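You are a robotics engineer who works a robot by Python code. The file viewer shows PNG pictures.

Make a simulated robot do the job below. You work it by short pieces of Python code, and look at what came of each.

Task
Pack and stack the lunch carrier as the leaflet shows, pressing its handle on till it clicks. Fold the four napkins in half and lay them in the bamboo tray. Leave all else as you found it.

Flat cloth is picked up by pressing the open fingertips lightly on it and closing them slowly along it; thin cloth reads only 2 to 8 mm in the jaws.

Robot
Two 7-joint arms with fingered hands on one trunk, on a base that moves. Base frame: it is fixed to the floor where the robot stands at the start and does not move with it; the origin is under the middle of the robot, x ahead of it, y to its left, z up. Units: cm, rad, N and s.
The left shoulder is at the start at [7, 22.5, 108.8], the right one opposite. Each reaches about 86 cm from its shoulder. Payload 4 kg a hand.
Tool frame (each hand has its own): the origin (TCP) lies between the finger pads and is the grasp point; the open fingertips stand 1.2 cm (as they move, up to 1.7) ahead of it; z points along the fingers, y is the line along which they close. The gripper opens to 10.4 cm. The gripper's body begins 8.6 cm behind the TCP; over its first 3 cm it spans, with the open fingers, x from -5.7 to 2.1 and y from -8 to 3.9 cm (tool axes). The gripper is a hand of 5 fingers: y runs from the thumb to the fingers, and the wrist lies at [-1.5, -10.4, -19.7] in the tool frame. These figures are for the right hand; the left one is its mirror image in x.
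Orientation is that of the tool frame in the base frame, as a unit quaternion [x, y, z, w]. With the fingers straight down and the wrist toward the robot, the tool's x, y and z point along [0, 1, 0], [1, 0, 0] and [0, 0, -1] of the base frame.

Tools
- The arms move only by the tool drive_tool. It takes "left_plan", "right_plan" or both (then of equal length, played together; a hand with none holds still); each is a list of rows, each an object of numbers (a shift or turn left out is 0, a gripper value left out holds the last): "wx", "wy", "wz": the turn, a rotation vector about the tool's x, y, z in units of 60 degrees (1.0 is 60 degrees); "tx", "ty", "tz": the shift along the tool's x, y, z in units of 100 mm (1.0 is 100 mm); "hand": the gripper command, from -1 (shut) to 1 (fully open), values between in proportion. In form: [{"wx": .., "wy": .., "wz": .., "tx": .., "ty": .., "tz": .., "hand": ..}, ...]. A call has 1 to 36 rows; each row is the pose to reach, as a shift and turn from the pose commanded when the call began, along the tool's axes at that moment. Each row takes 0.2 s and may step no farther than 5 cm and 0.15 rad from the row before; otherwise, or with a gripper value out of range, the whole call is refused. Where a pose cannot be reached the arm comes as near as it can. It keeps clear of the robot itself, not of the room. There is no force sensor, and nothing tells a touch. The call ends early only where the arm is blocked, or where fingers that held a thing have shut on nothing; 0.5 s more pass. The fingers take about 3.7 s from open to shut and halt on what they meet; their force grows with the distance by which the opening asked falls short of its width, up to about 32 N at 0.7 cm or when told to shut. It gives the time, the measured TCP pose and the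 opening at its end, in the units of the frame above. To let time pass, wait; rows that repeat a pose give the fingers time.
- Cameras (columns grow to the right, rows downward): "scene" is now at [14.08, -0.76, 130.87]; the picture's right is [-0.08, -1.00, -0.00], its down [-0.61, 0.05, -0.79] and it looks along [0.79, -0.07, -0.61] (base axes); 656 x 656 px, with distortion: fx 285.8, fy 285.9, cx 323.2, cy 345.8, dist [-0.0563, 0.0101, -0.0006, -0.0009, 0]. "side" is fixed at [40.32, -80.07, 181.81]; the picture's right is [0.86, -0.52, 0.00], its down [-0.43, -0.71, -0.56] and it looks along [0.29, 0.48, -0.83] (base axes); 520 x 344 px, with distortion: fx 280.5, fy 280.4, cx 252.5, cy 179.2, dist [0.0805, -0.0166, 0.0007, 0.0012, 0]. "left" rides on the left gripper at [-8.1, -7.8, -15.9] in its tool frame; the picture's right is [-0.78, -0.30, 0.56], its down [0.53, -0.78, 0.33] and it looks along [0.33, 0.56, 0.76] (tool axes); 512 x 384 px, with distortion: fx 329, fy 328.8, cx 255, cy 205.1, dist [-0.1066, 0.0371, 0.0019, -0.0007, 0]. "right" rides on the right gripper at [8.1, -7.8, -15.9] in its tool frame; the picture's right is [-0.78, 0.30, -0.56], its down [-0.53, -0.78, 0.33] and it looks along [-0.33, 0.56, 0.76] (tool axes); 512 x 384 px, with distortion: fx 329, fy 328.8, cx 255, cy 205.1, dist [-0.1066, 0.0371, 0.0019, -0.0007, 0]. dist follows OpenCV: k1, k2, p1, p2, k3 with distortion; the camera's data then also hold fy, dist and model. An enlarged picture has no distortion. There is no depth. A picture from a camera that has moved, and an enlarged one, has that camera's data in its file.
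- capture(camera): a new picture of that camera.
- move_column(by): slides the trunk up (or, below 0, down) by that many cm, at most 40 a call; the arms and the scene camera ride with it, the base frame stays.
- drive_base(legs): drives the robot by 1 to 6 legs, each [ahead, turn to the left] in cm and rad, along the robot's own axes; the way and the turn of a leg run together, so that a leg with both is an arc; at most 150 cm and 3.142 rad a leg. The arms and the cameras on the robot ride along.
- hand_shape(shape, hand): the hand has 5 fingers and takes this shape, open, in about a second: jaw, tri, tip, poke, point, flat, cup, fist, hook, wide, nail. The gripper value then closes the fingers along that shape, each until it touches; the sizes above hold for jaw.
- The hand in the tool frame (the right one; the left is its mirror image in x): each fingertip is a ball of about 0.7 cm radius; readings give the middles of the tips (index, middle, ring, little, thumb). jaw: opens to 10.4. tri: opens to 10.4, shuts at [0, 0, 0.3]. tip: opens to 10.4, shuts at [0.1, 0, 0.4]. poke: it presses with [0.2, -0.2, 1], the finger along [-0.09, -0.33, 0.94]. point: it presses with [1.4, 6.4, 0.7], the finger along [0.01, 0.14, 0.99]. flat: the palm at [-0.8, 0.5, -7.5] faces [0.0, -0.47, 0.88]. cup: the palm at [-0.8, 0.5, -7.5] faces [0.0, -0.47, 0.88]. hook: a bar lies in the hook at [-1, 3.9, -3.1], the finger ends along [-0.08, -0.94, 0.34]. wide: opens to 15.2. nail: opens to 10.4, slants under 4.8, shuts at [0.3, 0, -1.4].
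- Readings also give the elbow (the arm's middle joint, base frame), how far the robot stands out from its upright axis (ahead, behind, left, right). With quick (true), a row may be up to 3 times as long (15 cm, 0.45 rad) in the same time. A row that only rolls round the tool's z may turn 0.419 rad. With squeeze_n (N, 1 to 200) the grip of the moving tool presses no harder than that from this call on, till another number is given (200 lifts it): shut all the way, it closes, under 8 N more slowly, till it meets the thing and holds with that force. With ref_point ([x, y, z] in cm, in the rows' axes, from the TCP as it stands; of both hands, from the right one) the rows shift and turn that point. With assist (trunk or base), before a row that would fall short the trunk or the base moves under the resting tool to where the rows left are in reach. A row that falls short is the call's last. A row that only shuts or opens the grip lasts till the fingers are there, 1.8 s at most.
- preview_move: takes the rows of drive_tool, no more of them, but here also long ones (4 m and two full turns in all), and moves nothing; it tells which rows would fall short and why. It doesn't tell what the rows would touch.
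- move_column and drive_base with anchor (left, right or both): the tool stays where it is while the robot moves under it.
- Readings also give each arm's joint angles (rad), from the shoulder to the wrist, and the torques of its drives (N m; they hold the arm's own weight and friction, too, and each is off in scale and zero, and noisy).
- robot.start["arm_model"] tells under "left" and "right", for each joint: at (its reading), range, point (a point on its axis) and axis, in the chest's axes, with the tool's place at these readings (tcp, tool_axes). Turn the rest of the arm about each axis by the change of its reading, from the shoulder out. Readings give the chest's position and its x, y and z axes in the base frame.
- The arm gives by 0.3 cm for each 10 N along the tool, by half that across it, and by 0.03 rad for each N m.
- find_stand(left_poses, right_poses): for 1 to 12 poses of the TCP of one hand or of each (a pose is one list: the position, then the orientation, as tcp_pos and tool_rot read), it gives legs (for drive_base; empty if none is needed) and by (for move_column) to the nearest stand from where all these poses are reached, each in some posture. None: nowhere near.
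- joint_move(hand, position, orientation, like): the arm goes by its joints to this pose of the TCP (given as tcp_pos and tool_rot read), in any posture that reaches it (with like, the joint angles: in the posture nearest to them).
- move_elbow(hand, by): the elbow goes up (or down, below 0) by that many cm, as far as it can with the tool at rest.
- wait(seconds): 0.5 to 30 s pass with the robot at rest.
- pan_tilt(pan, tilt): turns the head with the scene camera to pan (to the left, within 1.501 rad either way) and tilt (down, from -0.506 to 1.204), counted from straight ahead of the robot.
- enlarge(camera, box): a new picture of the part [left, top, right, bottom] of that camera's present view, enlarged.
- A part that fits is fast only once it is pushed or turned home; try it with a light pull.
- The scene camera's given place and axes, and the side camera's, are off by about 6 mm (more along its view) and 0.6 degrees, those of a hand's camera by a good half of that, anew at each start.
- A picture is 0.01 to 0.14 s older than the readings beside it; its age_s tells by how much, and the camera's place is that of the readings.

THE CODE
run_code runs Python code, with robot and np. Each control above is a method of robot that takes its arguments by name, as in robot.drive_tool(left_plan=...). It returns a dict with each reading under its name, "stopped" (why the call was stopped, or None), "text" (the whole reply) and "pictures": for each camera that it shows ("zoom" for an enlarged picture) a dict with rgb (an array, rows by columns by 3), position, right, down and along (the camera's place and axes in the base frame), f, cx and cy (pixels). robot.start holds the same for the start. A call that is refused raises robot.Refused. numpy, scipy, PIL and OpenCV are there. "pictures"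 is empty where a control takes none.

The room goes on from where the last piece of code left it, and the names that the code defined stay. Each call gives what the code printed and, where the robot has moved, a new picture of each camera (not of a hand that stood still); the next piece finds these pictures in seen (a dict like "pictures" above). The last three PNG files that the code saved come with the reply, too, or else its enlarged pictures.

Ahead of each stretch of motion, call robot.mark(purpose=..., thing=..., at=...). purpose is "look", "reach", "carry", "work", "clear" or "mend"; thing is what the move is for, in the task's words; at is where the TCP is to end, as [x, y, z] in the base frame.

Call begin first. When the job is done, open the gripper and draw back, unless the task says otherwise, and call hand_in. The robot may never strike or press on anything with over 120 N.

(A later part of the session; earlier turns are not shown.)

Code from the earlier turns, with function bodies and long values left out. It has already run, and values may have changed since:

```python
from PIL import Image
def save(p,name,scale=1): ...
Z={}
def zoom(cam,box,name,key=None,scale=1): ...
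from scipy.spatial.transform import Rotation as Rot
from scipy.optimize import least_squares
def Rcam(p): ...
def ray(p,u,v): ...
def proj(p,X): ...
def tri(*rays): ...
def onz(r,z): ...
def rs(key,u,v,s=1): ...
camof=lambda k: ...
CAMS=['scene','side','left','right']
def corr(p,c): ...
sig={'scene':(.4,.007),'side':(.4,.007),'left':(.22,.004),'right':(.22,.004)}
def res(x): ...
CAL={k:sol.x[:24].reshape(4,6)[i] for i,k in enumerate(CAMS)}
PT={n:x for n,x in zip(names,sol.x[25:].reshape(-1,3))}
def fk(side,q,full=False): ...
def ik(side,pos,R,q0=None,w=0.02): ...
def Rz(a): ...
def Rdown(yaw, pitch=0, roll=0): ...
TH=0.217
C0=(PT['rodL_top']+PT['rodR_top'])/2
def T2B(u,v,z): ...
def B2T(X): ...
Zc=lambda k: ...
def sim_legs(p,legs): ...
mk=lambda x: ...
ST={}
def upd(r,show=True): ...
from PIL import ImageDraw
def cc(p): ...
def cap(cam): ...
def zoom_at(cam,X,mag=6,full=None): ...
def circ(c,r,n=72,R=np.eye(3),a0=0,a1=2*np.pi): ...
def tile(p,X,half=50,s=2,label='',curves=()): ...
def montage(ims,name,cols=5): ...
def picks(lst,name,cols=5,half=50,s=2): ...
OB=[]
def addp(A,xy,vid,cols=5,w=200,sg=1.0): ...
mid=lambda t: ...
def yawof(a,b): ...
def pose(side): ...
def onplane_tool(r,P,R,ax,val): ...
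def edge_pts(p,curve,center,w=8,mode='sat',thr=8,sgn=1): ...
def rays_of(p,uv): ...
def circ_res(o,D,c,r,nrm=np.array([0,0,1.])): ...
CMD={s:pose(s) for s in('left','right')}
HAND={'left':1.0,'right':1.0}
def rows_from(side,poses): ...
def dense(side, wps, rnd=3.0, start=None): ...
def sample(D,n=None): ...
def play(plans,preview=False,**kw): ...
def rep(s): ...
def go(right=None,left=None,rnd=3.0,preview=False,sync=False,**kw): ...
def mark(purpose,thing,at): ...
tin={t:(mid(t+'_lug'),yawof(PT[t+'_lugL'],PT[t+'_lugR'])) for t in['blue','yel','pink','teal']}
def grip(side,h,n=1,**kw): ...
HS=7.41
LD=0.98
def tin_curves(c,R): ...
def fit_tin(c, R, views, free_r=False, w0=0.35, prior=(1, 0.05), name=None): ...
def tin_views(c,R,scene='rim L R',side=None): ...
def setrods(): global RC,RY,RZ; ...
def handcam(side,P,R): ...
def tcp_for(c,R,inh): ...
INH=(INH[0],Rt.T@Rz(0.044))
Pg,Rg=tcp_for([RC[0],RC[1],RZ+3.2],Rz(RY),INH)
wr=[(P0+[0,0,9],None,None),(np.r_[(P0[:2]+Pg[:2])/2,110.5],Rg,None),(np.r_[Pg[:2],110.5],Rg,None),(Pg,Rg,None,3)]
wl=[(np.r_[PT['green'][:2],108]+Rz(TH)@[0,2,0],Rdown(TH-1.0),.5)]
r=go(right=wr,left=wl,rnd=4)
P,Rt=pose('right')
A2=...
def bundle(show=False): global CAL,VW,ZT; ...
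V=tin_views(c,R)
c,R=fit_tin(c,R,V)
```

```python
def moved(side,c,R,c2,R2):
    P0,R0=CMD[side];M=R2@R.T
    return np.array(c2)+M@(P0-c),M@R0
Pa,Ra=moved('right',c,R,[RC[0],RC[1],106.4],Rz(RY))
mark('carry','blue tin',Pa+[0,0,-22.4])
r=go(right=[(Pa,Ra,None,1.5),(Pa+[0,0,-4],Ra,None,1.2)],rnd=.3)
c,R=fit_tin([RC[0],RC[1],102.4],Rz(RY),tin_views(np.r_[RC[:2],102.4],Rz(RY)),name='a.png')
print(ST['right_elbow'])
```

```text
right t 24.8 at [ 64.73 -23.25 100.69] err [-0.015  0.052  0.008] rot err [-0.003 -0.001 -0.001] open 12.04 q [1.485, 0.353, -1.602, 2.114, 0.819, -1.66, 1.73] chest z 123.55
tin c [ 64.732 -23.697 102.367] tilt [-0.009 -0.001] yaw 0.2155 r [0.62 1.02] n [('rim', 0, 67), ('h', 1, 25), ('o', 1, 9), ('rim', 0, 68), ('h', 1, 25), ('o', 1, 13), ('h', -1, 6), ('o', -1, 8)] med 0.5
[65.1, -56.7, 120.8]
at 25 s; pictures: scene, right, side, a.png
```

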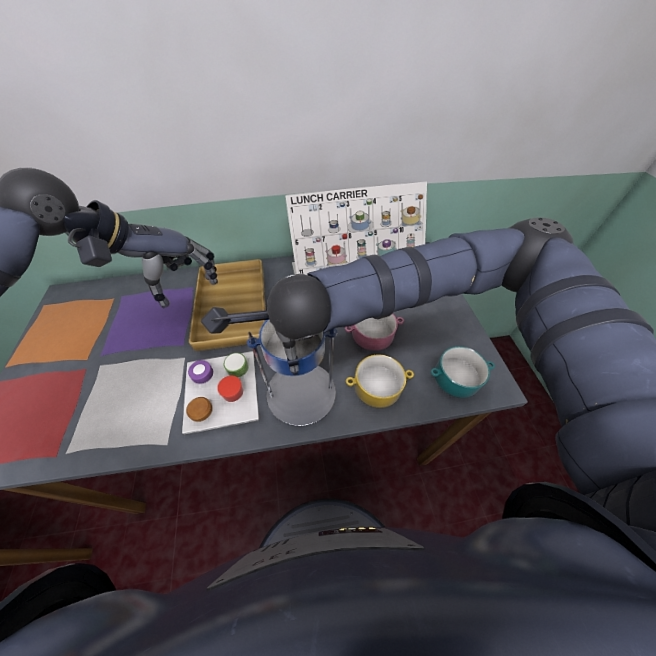

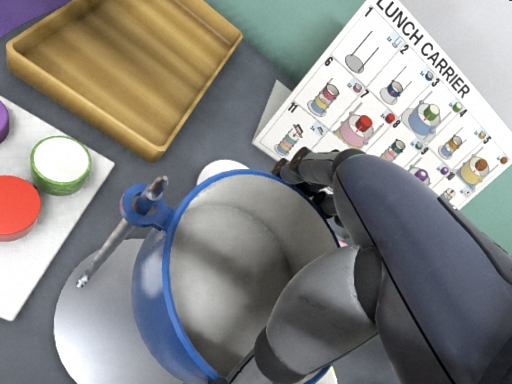

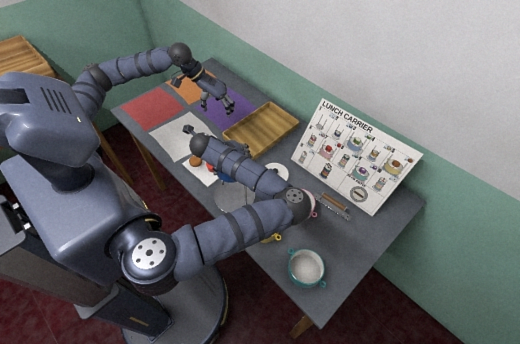

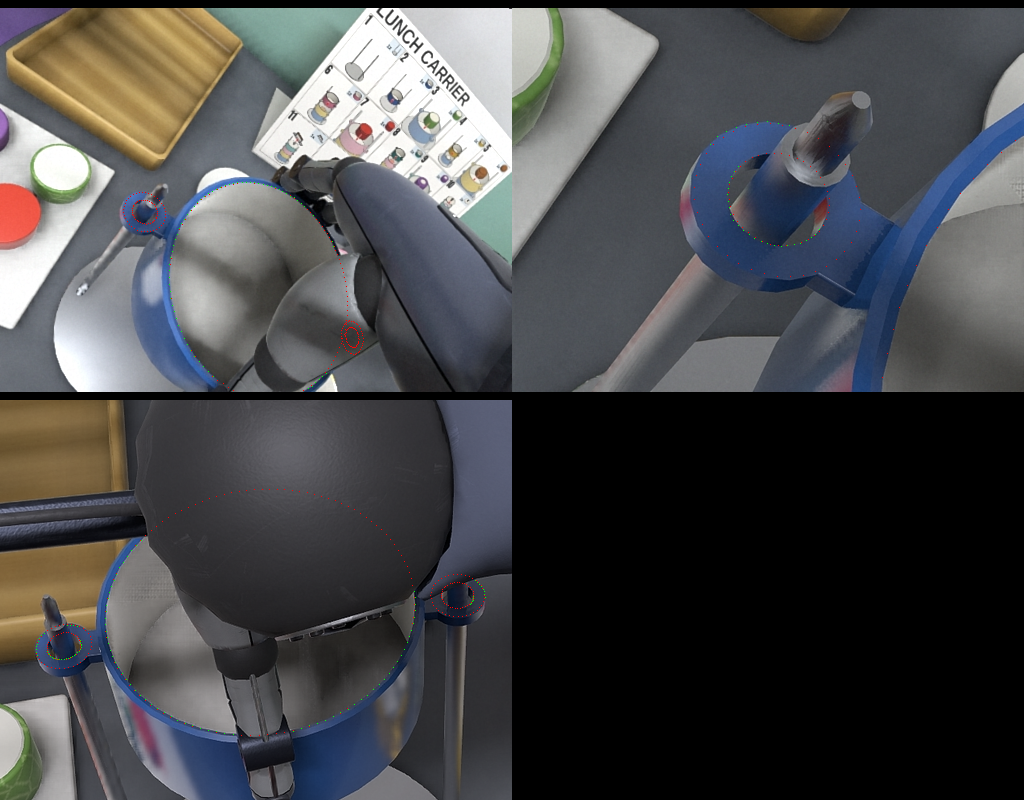

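```python
P0,R0=CMD['right']
r=go(right=[(P0+[-.03,0,-17.2],None,None,2.6),(P0+[-.03,0,-18.42],None,None,.8)],rnd=.3)
c,R=fit_tin([RC[0],RC[1],84],Rz(RY),tin_views(np.r_[RC[:2],84],Rz(RY),scene='rim L'),name='a.png')
print(ST['right_elbow'],ST['right_fingertips'])
```

```text
right t 27.0 at [ 64.75 -23.28  82.46] err [0.035 0.022 0.198] rot err [-0.003 -0.001 -0.001] open 12.04 q [1.189, 0.314, -1.878, 1.88, 0.412, -1.414, 1.829] chest z 123.56
tin c [ 64.709 -23.749  84.188] tilt [-0.013  0.001] yaw 0.2141 r [0.62 1.02] n [('rim', 0, 75), ('h', 1, 25), ('o', 1, 10), ('rim', 0, 40), ('h', 1, 6), ('o', 1, 3)] med 0.46
[62.8, -56.0, 111.1] [[0.59, 6.54, -0.13], [-1.07, 6.41, 0.12], [-2.69, 6.01, -0.04], [-4.32, 5.87, -2.12], [0.06, -6.83, -0.4]]
at 27 s; pictures: scene, right, side, a.png
```

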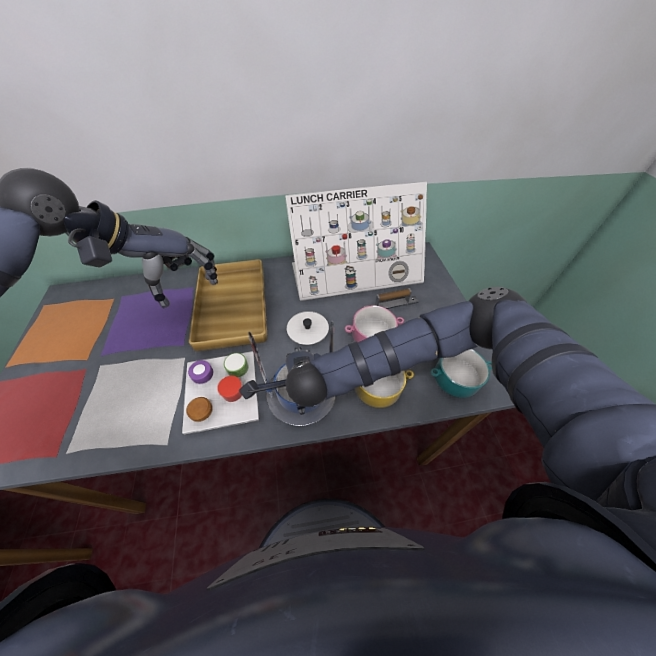

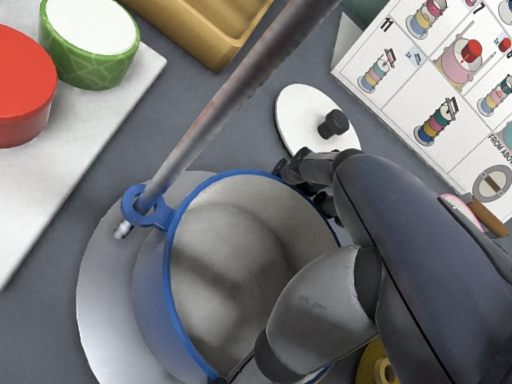

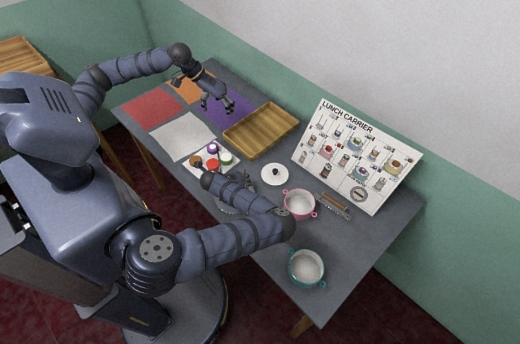

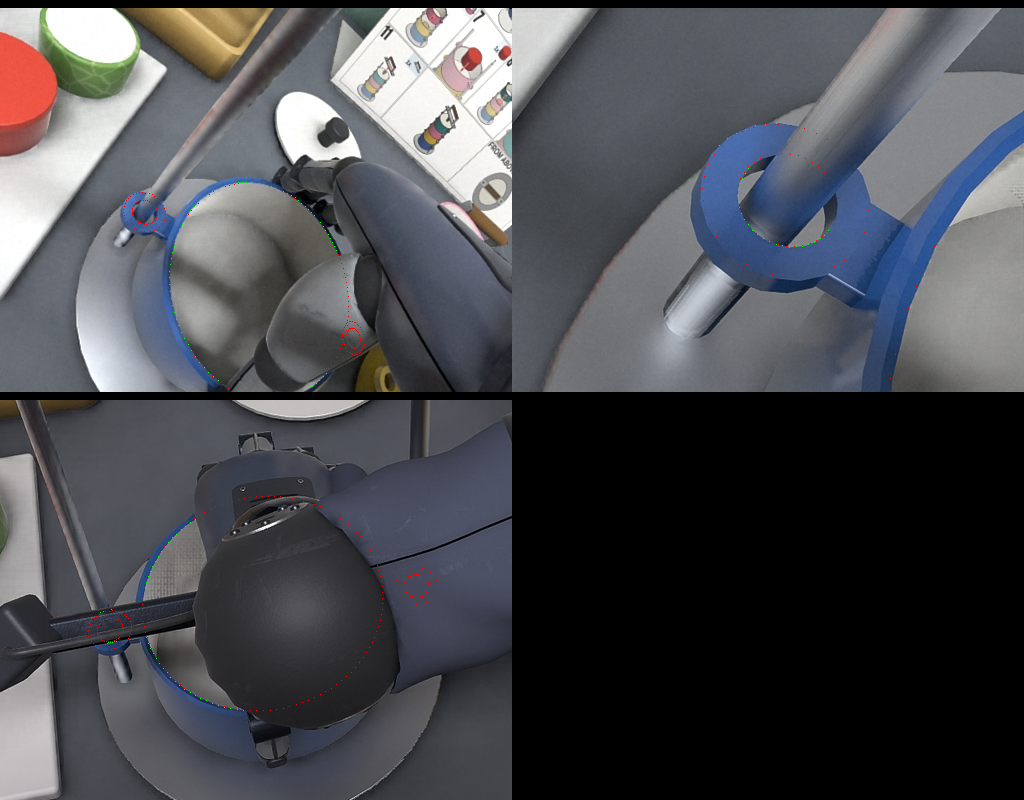

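```python
for n in['green','red','purple','brown']: print(n,PT[n])
ims=[]
FD={'green':2.55,'red':2.75,'purple':2.55,'brown':2.6}
for cam,mag in[('left',3),('scene',6)]:
    for n in FD:
        p=zoom_at(cam,PT[n],mag)
        if p is None: continue
        im,_=tile(p,PT[n],125,1,cam+n,[circ(PT[n],FD[n],60),circ(np.r_[PT[n][:2],78.8],FD[n],60)]);ims.append(im)
montage(ims,'a.png',4)
```

```text
green [70.178 -6.302 82.193]
red [63.184 -6.604 82.265]
purple [67.831  2.636 81.63 ]
brown [57.765 -0.137 81.31 ]
at 27 s; pictures: a.png
```

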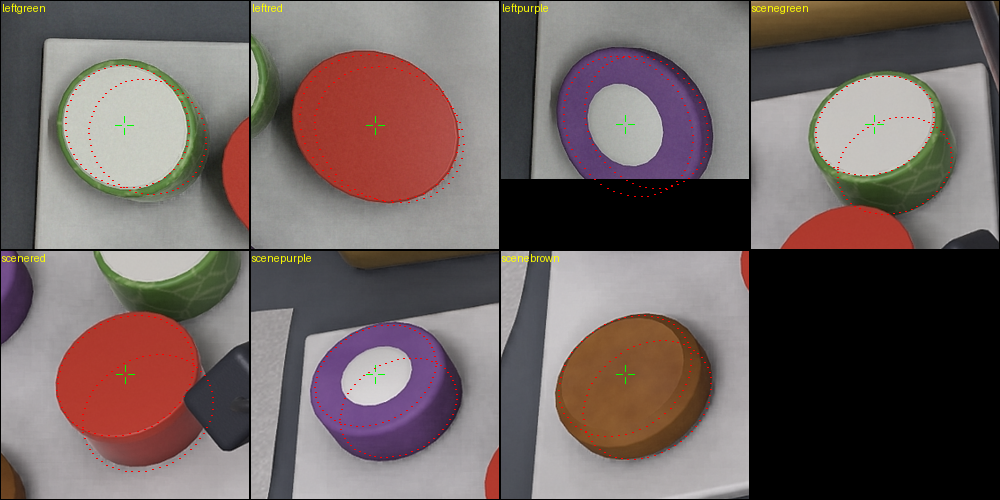

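```python
def hv(w,full=10.4): return 2*w/full-1
P0,R0=CMD['right']
mark('clear','blue tin',T2B(-1.4,-27,104))
grip('right',.82)
print(ST['right_fingertips'])
Rg=Rdown(TH-1.0);Gg=np.r_[PT['green'][:2],81.0]
mark('reach','green roll',Gg)
r=go(right=[(P0+[0,0,24.5],None,None,4),(T2B(-1.4,-14,107),None,None),(T2B(-1.4,-27,102),Rdown(tin['yel'][1]),None)],left=[(Gg+[0,0,9],Rg,hv(7.4)),(Gg,Rg,hv(7.4),2)],rnd=4,sync=True)
print(ST['left_fingertips'])
```

```text
right t 28.5 at [ 64.64 -23.22  82.34] err [-0.075  0.082  0.078] rot err [-0.005  0.003 -0.003] open 14.15 q [1.187, 0.311, -1.876, 1.876, 0.417, -1.414, 1.829] chest z 123.56
[[0.65, 7.65, -0.94], [-1.11, 7.6, -0.72], [-2.78, 7.75, -1.13], [-4.34, 7.26, -3.05], [-0.14, -8.1, -1.27]]
right t 32.0 at [ 68.92 -50.29 101.97] err [-0.026  0.023 -0.03 ] rot err [ 0.    -0.003  0.   ] open 13.91 q [1.407, 1.333, -1.475, 2.41, 0.901, -1.281, 1.196] chest z 123.63
left t 32.0 at [70.18 -6.27 81.02] err [0.002 0.032 0.02 ] rot err [-0.003 -0.003  0.003] open 7.64 q [0.86, 0.791, -1.248, 1.55, 1.321, -0.742, -0.384] chest z 123.63
[[-0.92, 4.43, 0.38], [0.9, 4.45, 0.35], [2.47, -0.65, -5.54], [3.65, -0.76, -6.22], [0.02, -4.52, 0.26]]
at 32 s; pictures: scene, right, left, side
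```

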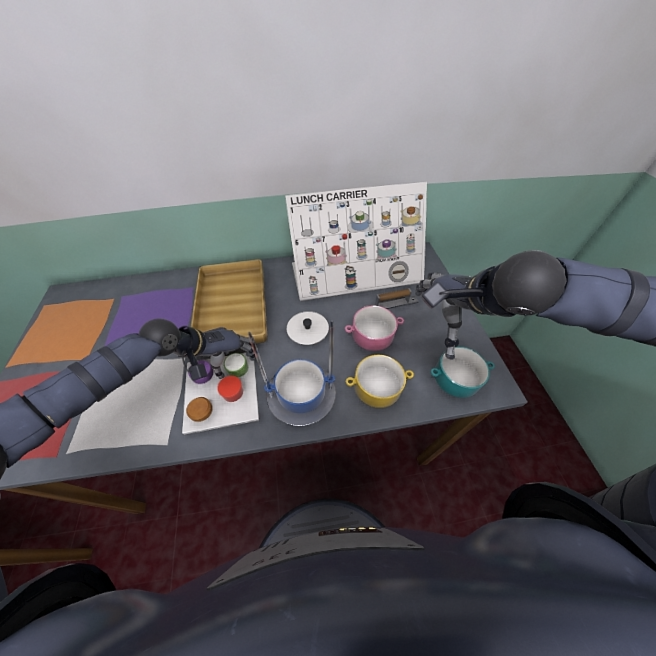

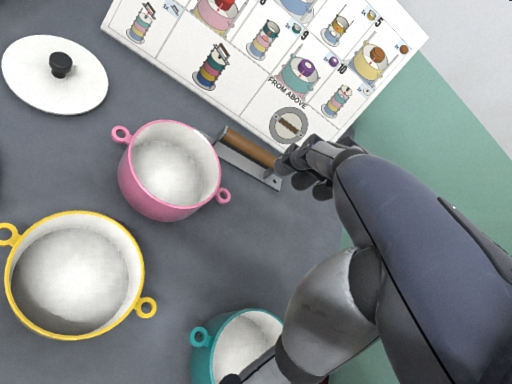

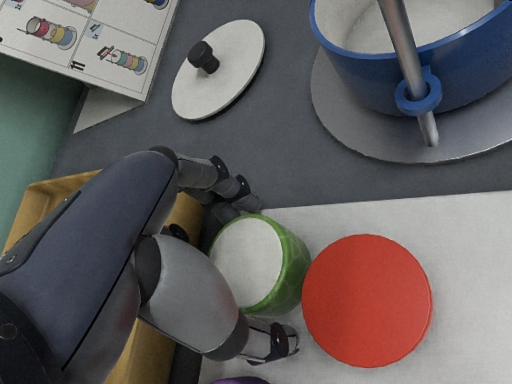

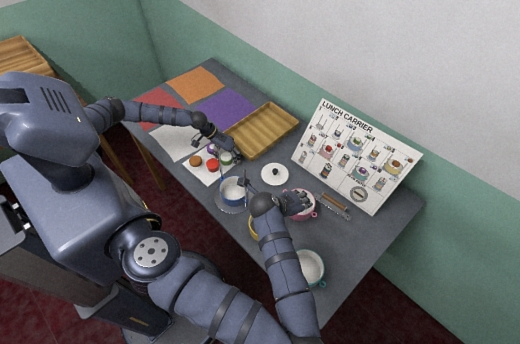

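```python
r=grip('left',hv(3.8),squeeze_n=8)
print(ST['left_fingertips'])
c,R=fit_tin([RC[0],RC[1],84],Rz(RY),[(zoom_at('scene',np.r_[RC[:2],84],5),{'rim'}),(zoom_at('side',np.r_[RC[:2],84],6),{'rim'}),(cap('left'),{'rim'})])
Gp=T2B(0,-.3,81.0)+np.r_[RC[:2]-C0[:2],0];Rp=Rdown(RY)
wl=[(Gg+[0,0,14],Rg,None),(np.r_[Gg[:2]*.85+Gp[:2]*.15,109],Rdown(TH-.4),None),(np.r_[Gp[:2],109],Rp,None),(Gp+[0,0,3],Rp,None),(Gp,Rp,None,1.2)]
go(left=wl,rnd=4,preview=True)
```

```text
left t 33.3 at [70.18 -6.32 81.  ] err [ 0.002 -0.018  0.   ] rot err [-0.003 -0.003  0.003] open 4.83 q [0.86, 0.789, -1.248, 1.55, 1.319, -0.742, -0.384] chest z 123.63
[[-0.84, 3.0, 0.42], [0.96, 2.99, 0.43], [2.54, -0.75, -5.84], [3.57, -0.86, -6.62], [0.01, -3.53, 0.37]]
tin c [ 64.705 -23.744  84.24 ] tilt [-0.001 -0.003] yaw 0.2202 r [0.62 1.02] n [('rim', 0, 120), ('rim', 0, 92), ('rim', 0, 40)] med 0.43
21 rows; every row is in reach
left fingertips at the last pose, as now bent (base frame): [[67.8, -24.1, 80.6], [67.5, -22.4, 80.6], [63.5, -21.7, 87.0], [63.2, -20.6, 87.6], [61.3, -24.7, 80.7]]
at 33 s; pictures: scene, left, side, 205_zoom.png, 207_zoom.png
```

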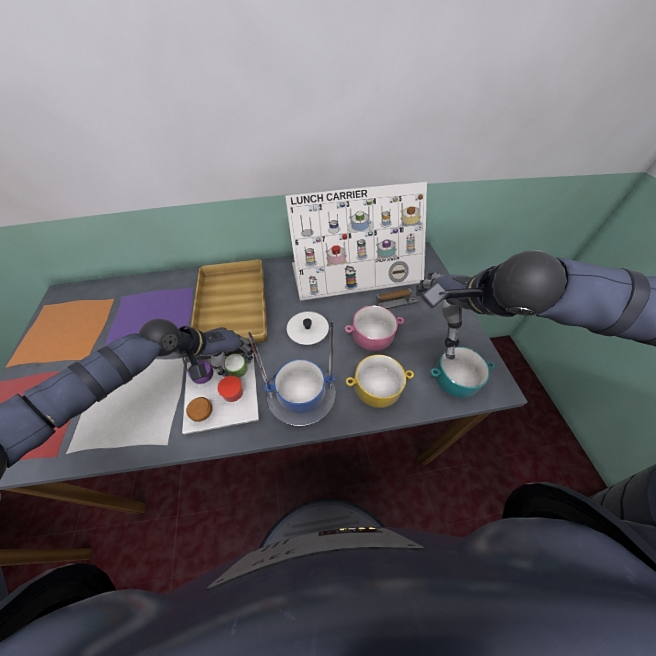

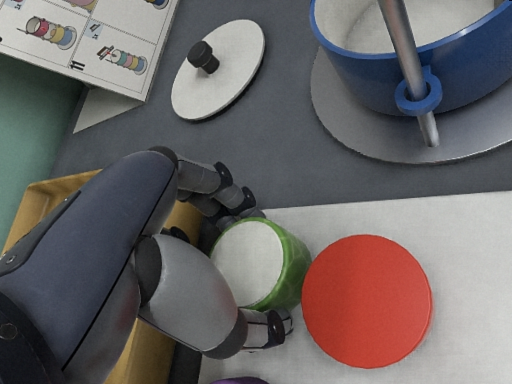

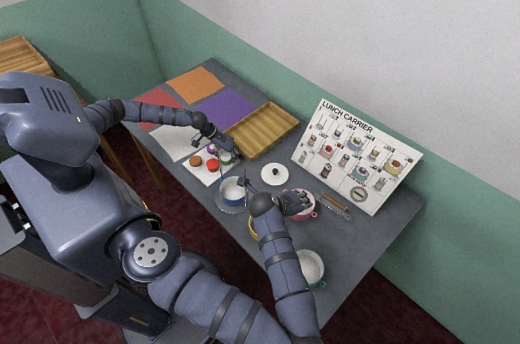

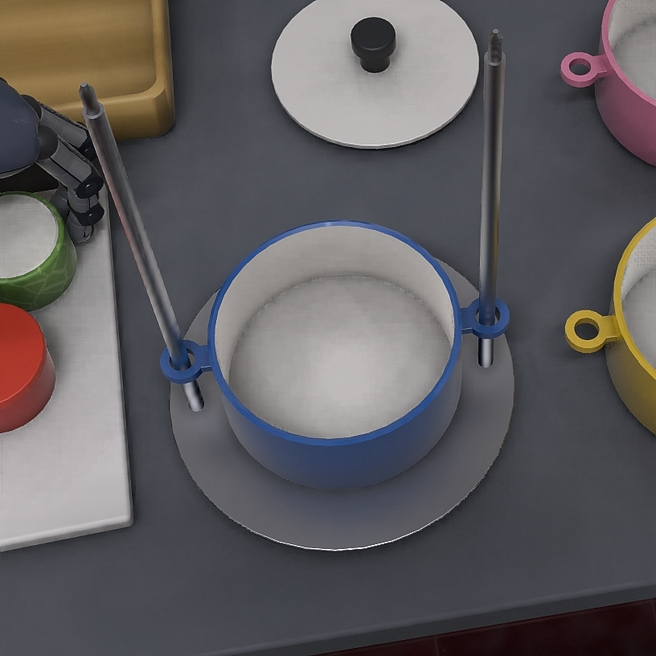

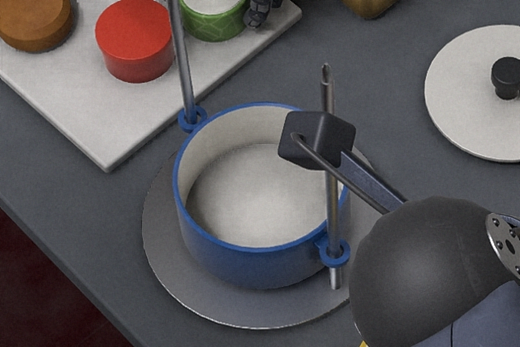

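```python
Gp[2]=81.1
wl=[(Gg+[0,0,14],Rg,None),(np.r_[Gg[:2]*.85+Gp[:2]*.15,109],Rdown(TH-.4),None),(np.r_[Gp[:2],109],Rp,None),(Gp+[0,0,2.5],Rp,None),(Gp,Rp,None,1.0)]
mark('carry','green roll',Gp)
r=go(left=wl,rnd=4)
print(ST['left_fingertips'],ST['left_elbow'])
```

```text
left t 38.2 at [ 64.74 -24.11  81.26] err [-0.017 -0.124  0.16 ] rot err [-0.002 -0.003  0.001] open 4.13 q [1.105, 0.333, -1.817, 1.861, 0.368, -1.44, 1.777] chest z 123.6
[[-0.91, 2.56, 0.44], [0.82, 2.57, 0.4], [2.44, -0.45, -6.45], [3.72, -0.54, -7.12], [0.11, -3.01, 0.25]] [48.4, 4.6, 108.9]
at 38 s; pictures: scene, left, side
```

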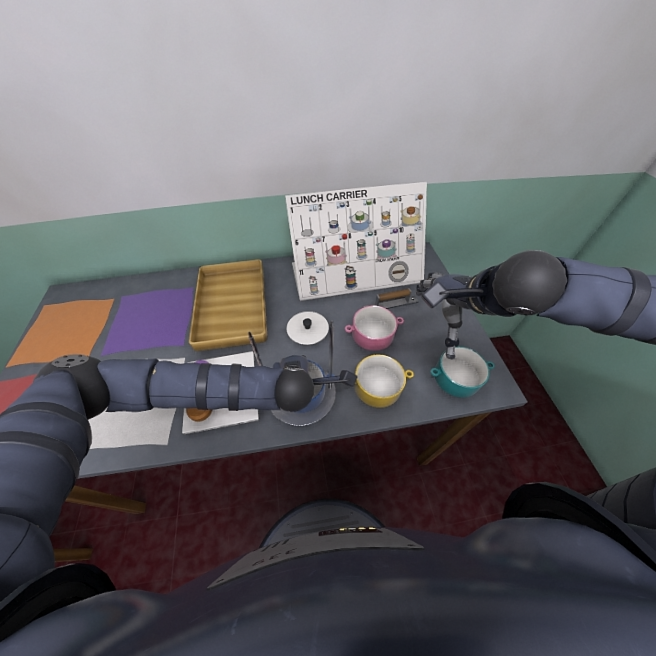

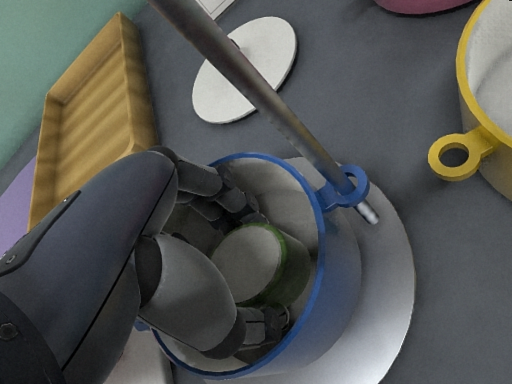

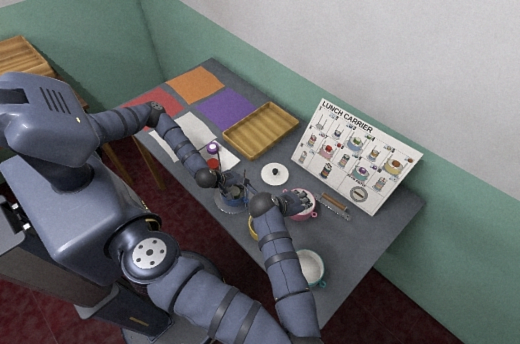

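```python
p=zoom_at('left',Gp,2.5)
im,_=tile(p,Gp,190,2,'',[circ(np.r_[Gp[:2],82.3],2.5,60),circ(np.r_[Gp[:2],78.95],2.5,60)]);im.save('a.png')
c=np.r_[Gp[:2],82.2]
uv,_=edge_pts(p,circ(c,2.3,60),c,w=14,thr=2);o,D=rays_of(p,uv)
for rr in(2.3,2.4,2.5):
    s=least_squares(lambda x:circ_res(o,D,x,rr),c,loss='cauchy',f_scale=.03);print(rr,s.x,len(uv),np.median(abs(s.fun)))
```

```text
2.3 [ 65.055 -23.667  81.584] 45 0.07606720835958791
2.4 [ 65.128 -23.547  81.552] 45 0.0859689337004852
2.5 [ 65.75  -22.613  79.847] 45 0.062152259023621426
at 38 s; pictures: a.png
```

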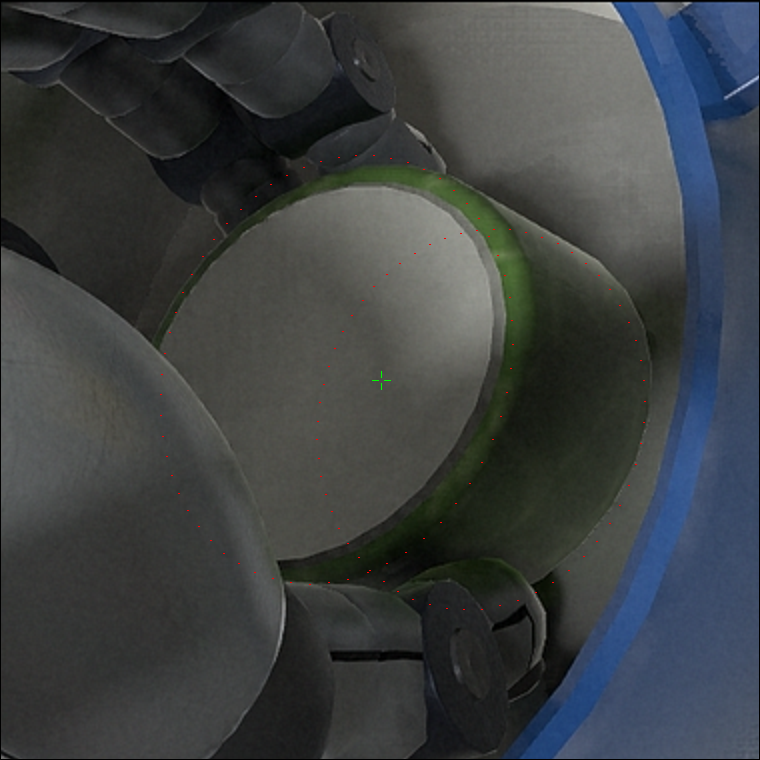

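```python
mark('clear','green roll',T2B(-1.7,24.4,100))
grip('left',hv(6.3))
print(ST['left_fingertips'])
p=zoom_at('left',Gp,2.5)
im,_=tile(p,Gp,190,2,'',[circ(np.r_[Gp[:2],82.3],2.5,60),circ(np.r_[Gp[:2],78.95],2.5,60)]);im.save('a.png')
```

```text
left t 40.3 at [ 64.42 -24.14  81.15] err [-0.337 -0.154  0.05 ] rot err [-0.004  0.001 -0.005] open 5.99 q [1.103, 0.335, -1.82, 1.866, 0.368, -1.438, 1.775] chest z 123.59
[[-0.85, 3.82, 0.43], [0.82, 3.68, 0.33], [2.56, -0.7, -5.45], [3.6, -0.7, -6.16], [0.08, -3.53, 0.32]]
at 40 s; pictures: scene, left, side, a.png
```

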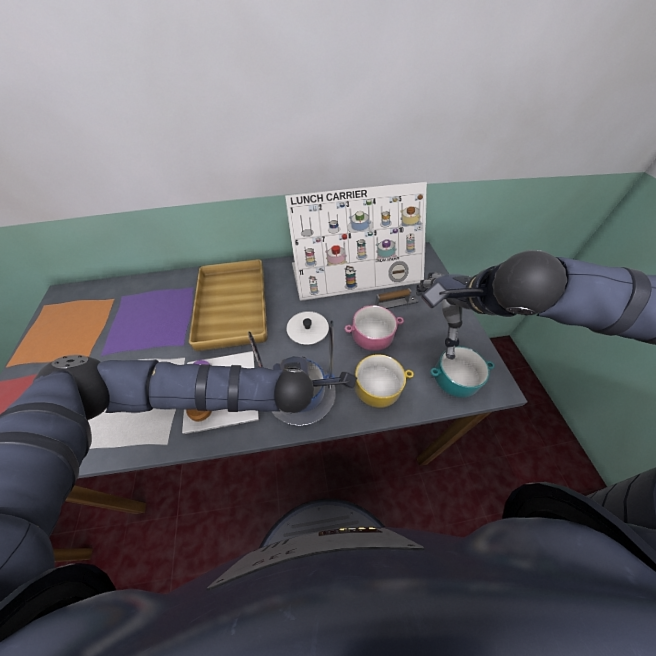

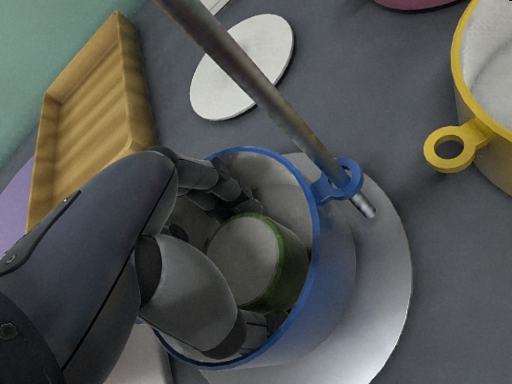

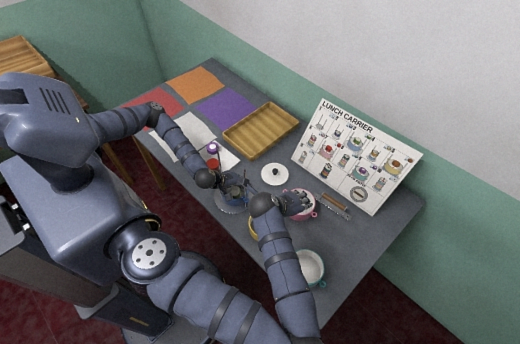

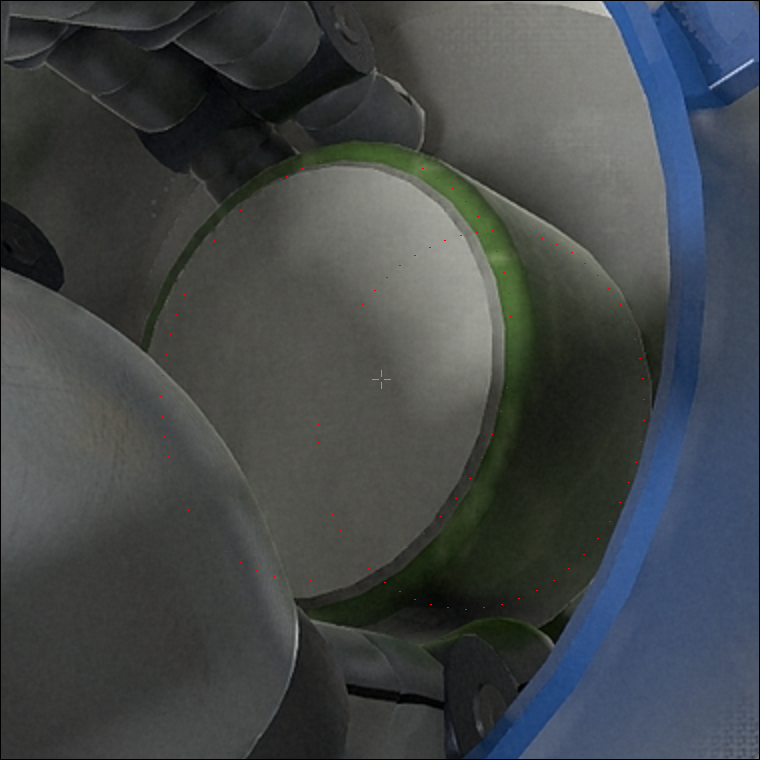

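```python
def go(right=None,left=None,rnd=3.0,preview=False,sync=False,delay=None,**kw):
    Ds={s:dense(s,w,rnd) for s,w in(('right',right),('left',left)) if w}
    n=max(int(np.ceil(D[1][-1])) for D in Ds.values()) if sync else None
    pl={s:sample(D,n) for s,D in Ds.items()}
    for s,k in (delay or {}).items(): pl[s]=[(CMD[s][0],CMD[s][1],HAND[s])]*k+pl[s]
    return play(pl,preview,**kw)
tin={t:(mid(t+'_lug'),yawof(PT[t+'_lugL'],PT[t+'_lugR'])) for t in['blue','yel','pink','teal']}
def tin_grasp(t):
    c,y=tin[t];Rb=Rdown(y);return np.array([c[0],c[1],81.75])+Rb[:,0]*.5,Rb
G,Rb=tin_grasp('yel')
ROLL=.14
Rf=Rdown(TH-.15,0,ROLL);print(Rf)
P0,R0=CMD['left']
Gf=np.r_[PT['brown'][:2],80.55]
wl=[(P0+[0,0,26],None,hv(6.3)),(T2B(-1,14,107),Rf,hv(7.2)),(np.r_[Gf[:2],101],Rf,hv(7.2))]
wr=[(G+[0,0,9],Rb,.82),(G,Rb,.82,2.5)]
mark('reach','yellow tin',G)
go(left=wl,right=wr,rnd=4,delay={'right':7},preview=True)
```

```text
[[-0.066  0.998 -0.009]
 [ 0.988  0.067  0.139]
 [ 0.14   0.    -0.99 ]]
17 rows; every row is in reach
left fingertips at the last pose, as now bent (base frame): [[61.6, -0.6, 100.5], [61.3, 1.1, 100.7], [56.9, 1.5, 106.8], [56.7, 2.5, 107.7], [54.2, -0.2, 100.7]]
right fingertips at the last pose, as now bent (base frame): [[74.8, -40.5, 82.7], [75.1, -42.2, 82.5], [75.5, -43.8, 82.9], [75.3, -45.5, 84.9], [59.9, -44.0, 82.6]]
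at 40 s; pictures: scene, side
```

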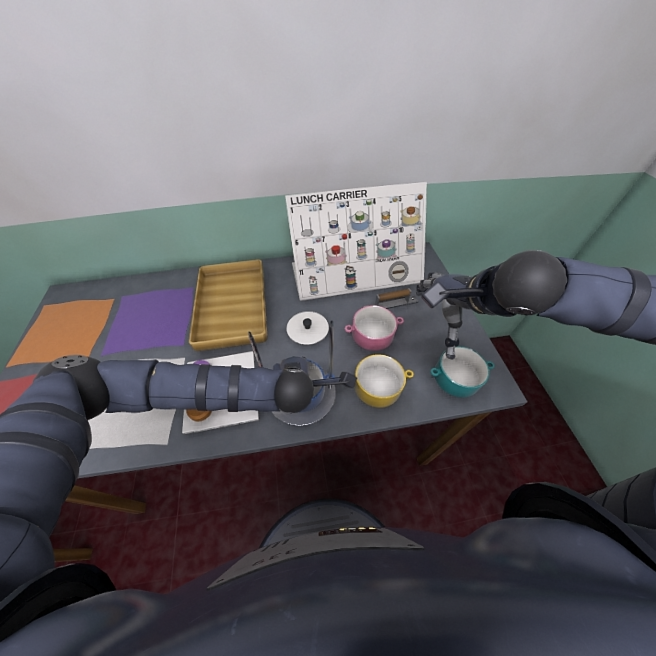

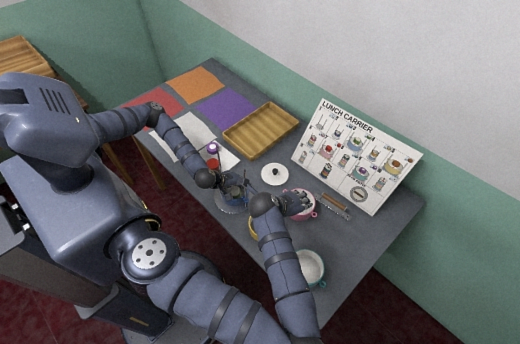

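```python
wl=[(P0+[0,0,26],None,hv(6.3)),(T2B(-1,14,107),Rdown(TH-.2,0,ROLL),hv(7.0)),(T2B(-1.7,27,101),Rdown(TH-.45,0,ROLL),hv(7.2))]
r=go(left=wl,right=wr,rnd=4,delay={'right':7})
r=grip('right',0.35,squeeze_n=14)
print(ST['right_fingertips'])
c=np.r_[tin['yel'][0][:2],83.68];R=Rz(tin['yel'][1])
c,R=fit_tin(c,R,tin_views(c,R,scene='rim'))
P,Rt=pose('right');INH=(Rt.T@(c-P),Rt.T@Rz(np.arctan2(-R[0,1],R[1,1])));print(INH[0])
A1=picks([('scene',n) for n in['rodL_top','rodR_top','rodL_bot']]+[('left',n) for n in['rodL_bot','rodL_top']],'b.png',cols=5,half=100,s=1)
```

```text
right t 44.4 at [ 67.38 -42.56  81.79] err [-0.027 -0.011  0.04 ] rot err [-0.     0.003 -0.   ] open 13.82 q [1.019, 0.932, -1.742, 2.135, 0.255, -1.199, 1.599] chest z 123.57
left t 44.4 at [ 56.97   2.33 100.99] err [-0.057 -0.026 -0.01 ] rot err [-0.    -0.001  0.004] open 7.26 q [1.325, 1.428, -1.426, 2.382, 1.002, -1.042, 0.606] chest z 123.57
right t 45.5 at [ 67.46 -42.5   81.93] err [0.053 0.049 0.18 ] rot err [ 0.002 -0.007 -0.   ] open 12.07 q [1.019, 0.934, -1.742, 2.136, 0.248, -1.199, 1.6] chest z 123.57
[[0.63, 6.86, -0.2], [-1.17, 6.53, 0.13], [-2.77, 6.25, -0.05], [-4.26, 5.79, -2.05], [0.04, -7.01, -0.45]]
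tin c [ 67.587 -43.092  83.653] tilt [-0.019 -0.01 ] yaw 0.1913 r [0.62 1.02] n [('rim', 0, 71), ('h', 1, 26), ('o', 1, 16), ('rim', 0, 49)] med 0.47
[-0.604  0.027 -1.723]
out of view left rodL_top
at 46 s; pictures: scene, right, left, side, b.png
```

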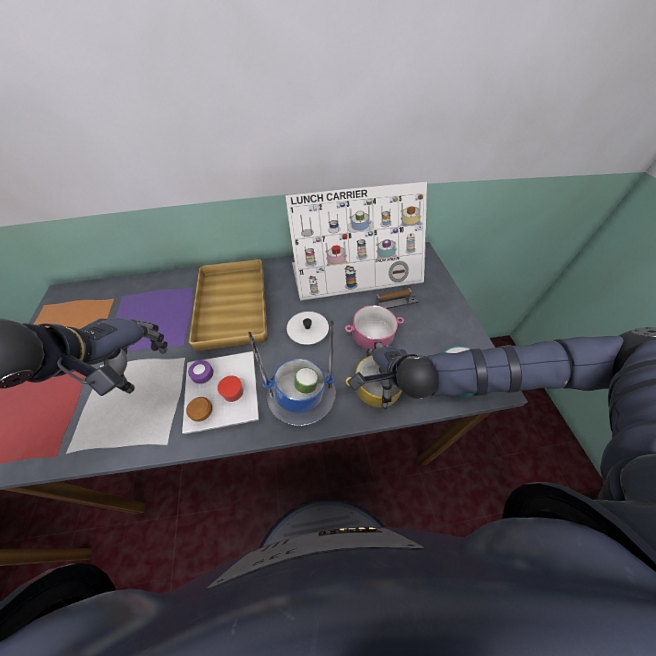

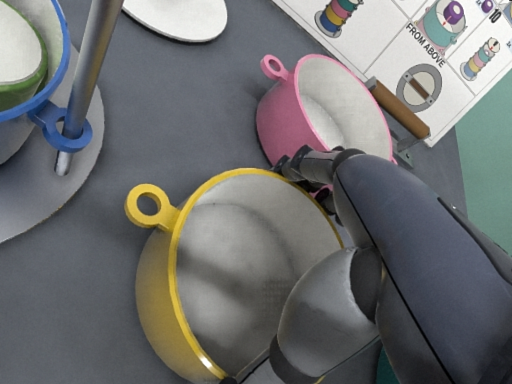

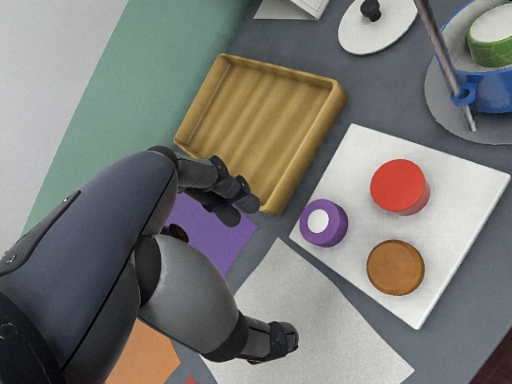

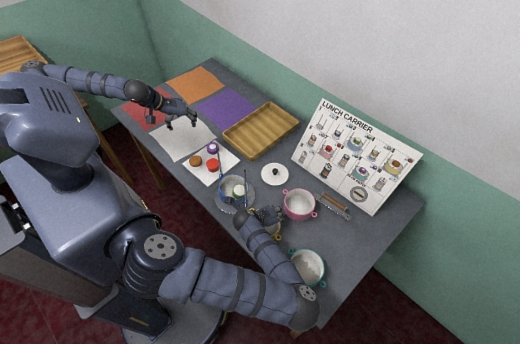

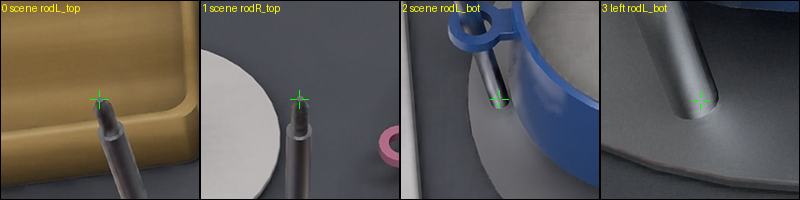

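```python
ims=[]
X=np.r_[RC[:2],82.3]
for cam,mag in[('scene',6),('side',6),('left',2.5),('right',2.5)]:
    F=cap(cam)
    if cam in('scene','side'): p=zoom_at(cam,X,mag,F)
    else:
        p=robot.enlarge(camera=cam,box=[352,0,512,120] if cam=='left' else [0,0,160,120])['pictures']['zoom'];p['cam']=cam
    Z['g'+cam]=p
    M=Image.new('RGB',(512,400));im=Image.fromarray(p['rgb']);M.paste(im,((512-im.width)//2,(400-im.height)//2));ims.append(M)
montage(ims,'a.png',2)
```

```text
at 46 s; pictures: a.png
```

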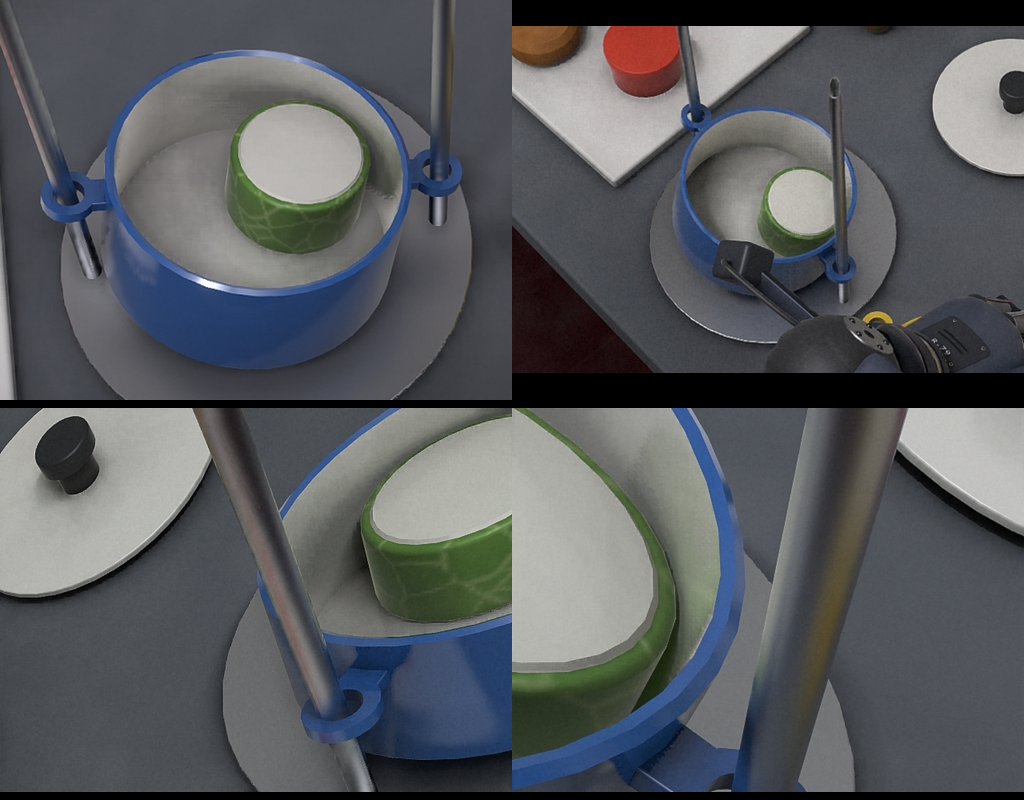

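```python
X,e=tri(ray(cc(Z['gscene']),301+72,152+128),ray(cc(Z['gside']),803-512+4,199-26));print(X,e,B2T(X))
P,Rl=pose('left')
p=zoom_at('scene',P+Rl@[0,0,-4],6);save(p,'a.png',1.3);Z['h1']=p
p=zoom_at('side',P+Rl@[0,0,-4],6);save(p,'b.png',2);Z['h2']=p
print(ST['left_fingertips'])
```

```text
[ 66.463 -25.253  83.399] [0.05, 0.05] [ 1.57  -1.993 83.399]
[[-0.86, 4.25, 0.37], [0.91, 4.36, 0.34], [2.56, -0.7, -5.45], [3.6, -0.7, -6.16], [-0.02, -4.34, 0.31]]
at 46 s; pictures: a.png, b.png
```

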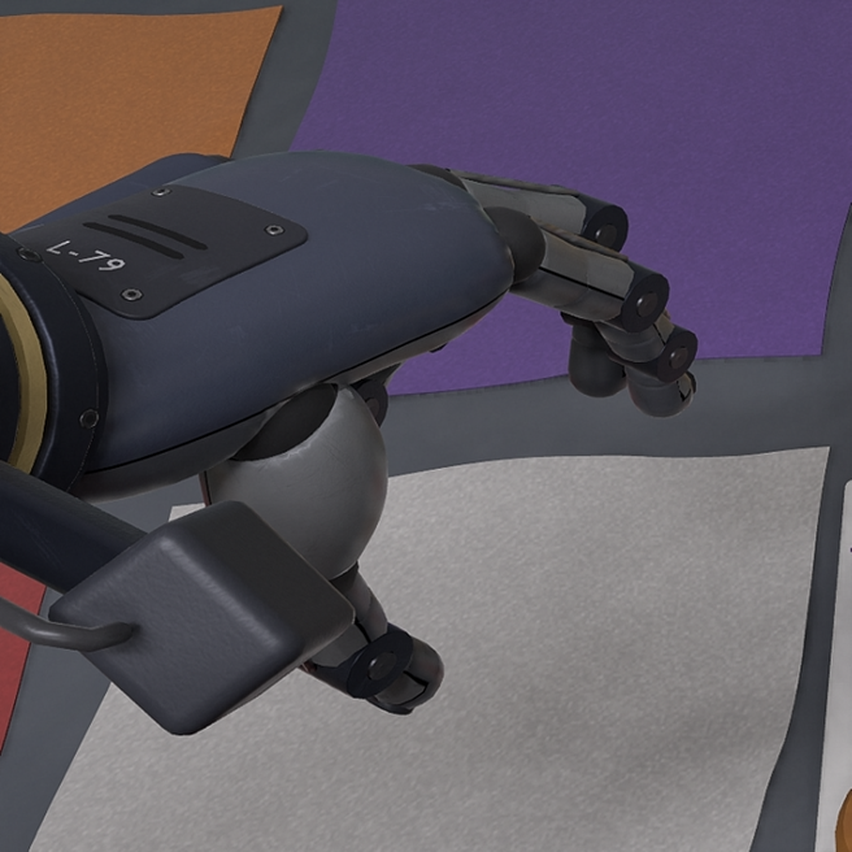

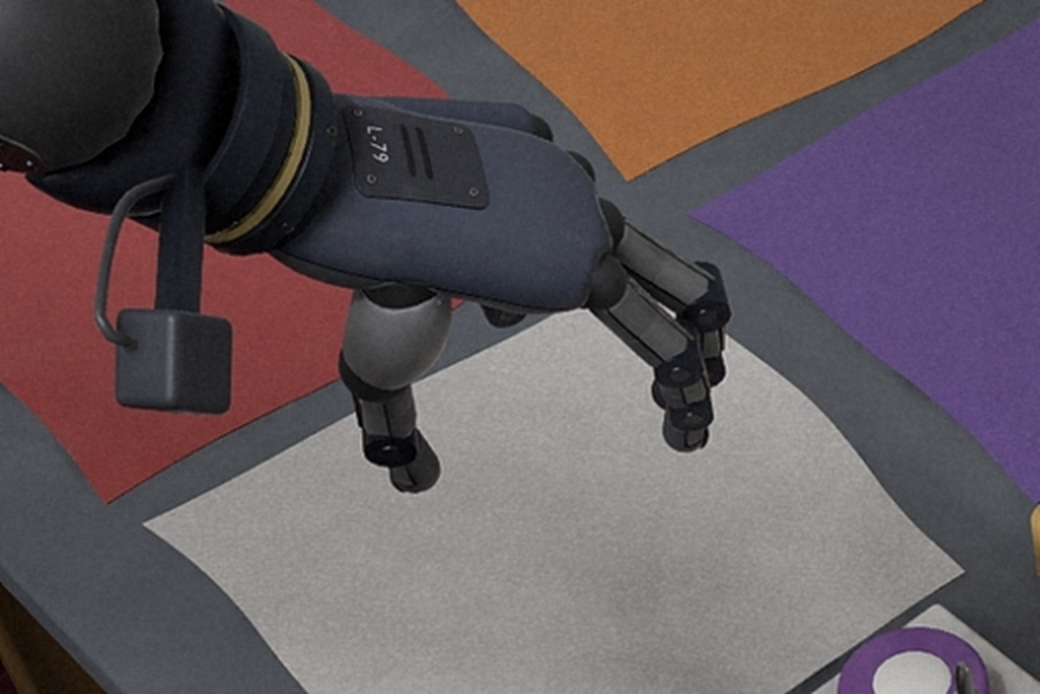

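```python
def fit_disc(views,c,r,w0=.4,mode='sat',sgn=1,thr=4,tilt=True,name=None):
    x=np.r_[c,r,0,0]
    Rn=lambda x:Rot.from_rotvec([x[4],x[5],0]).as_matrix()
    for wcm in(w0,w0/2,.1):
        D=[]
        for p in views:
            q=cc(p);k=p['f']/((x[:3]-q['position'])@q['along'])
            uv,_=edge_pts(p,circ(x[:3],x[3],60,Rn(x)),x[:3],w=max(2.5,wcm*k),thr=thr,mode=mode,sgn=sgn)
            if len(uv): D.append((*rays_of(p,uv),p,uv))
        s=least_squares(lambda x:np.concatenate([circ_res(o,d,x[:3],x[3],Rn(x)[:,2])/.03 for o,d,_,_ in D]+[x[4:]/(.3 if tilt else 1e-4)]),x,loss='cauchy');x=s.x
    print(x,[len(e[1]) for e in D],np.median(abs(s.fun)))
    return x
V=[Z['g'+k] for k in('scene','side','left','right')]
x=fit_disc(V,X,2.45)
ims=[]
for p in V:
    im=Image.fromarray(p['rgb']);d=ImageDraw.Draw(im)
    for cv,col in[(circ(x[:3],x[3],90),(255,0,0)),(circ(np.r_[x[:2],x[2]-3.4],2.55,90),(255,255,0)),(circ([64.705,-23.744,79.0],5.7,150),(0,255,255)),(circ([64.705,-23.744,80.0],5.7,150),(255,0,255))]:
        for a in proj(cc(p),cv): d.rectangle([a[0]-.5,a[1]-.5,a[0]+.5,a[1]+.5],fill=col)
    M=Image.new('RGB',(512,400));M.paste(im,((512-im.width)//2,(400-im.height)//2));ims.append(M)
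montage(ims,'a.png',2)
```

```text
[ 66.652 -25.22   82.95    2.596   0.141   0.166] [60, 51, 23, 24] 0.43535728802542495
at 46 s; pictures: a.png
```

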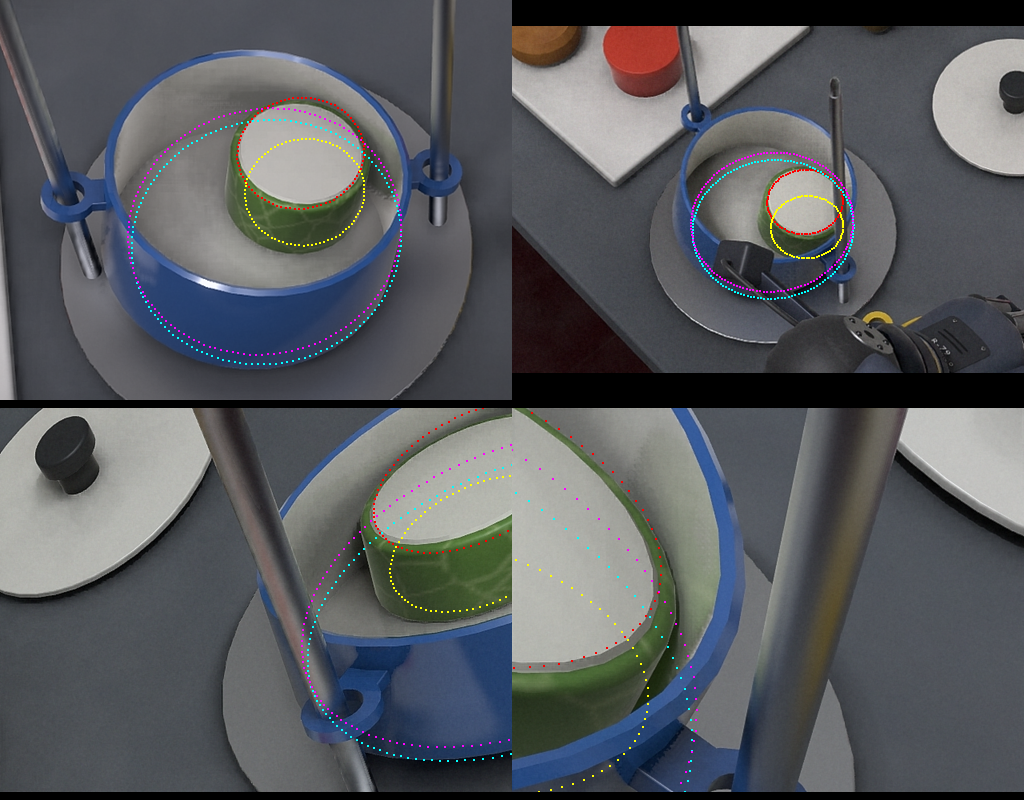

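```python
V=[(Z['gscene'],{'rim'}),(Z['gside'],{'rim'}),(Z['gleft'],{'rim'}),(Z['gright'],{'rim'})]
p=Z['gscene'];q=cc(p)
L,e=tri(ray(q,73+72,195+128),ray(cc(Z['gside']),696-512+4,116-26),ray(cc(Z['gleft']),345,709-408));print(L,e)
Rr,e=tri(ray(q,436+72,173+128),ray(cc(Z['gside']),840-512+4,267-26));print(Rr,e)
cb,Rb_=fit_tin((L+Rr)/2+[0,0,1],Rz(RY),V,w0=1.0,prior=(2,.5),name='a.png')
```

```text
[ 62.931 -16.681  85.338] [0.13, 0.08, 0.06]
[ 66.176 -30.795  82.674] [0.04, 0.04]
tin c [ 64.715 -23.903  85.246] tilt [ 0.163 -0.148] yaw 0.2083 r [0.62 1.02] n [('rim', 0, 120), ('rim', 0, 100), ('rim', 0, 16), ('rim', 0, 27)] med 0.37
at 46 s; pictures: a.png
```

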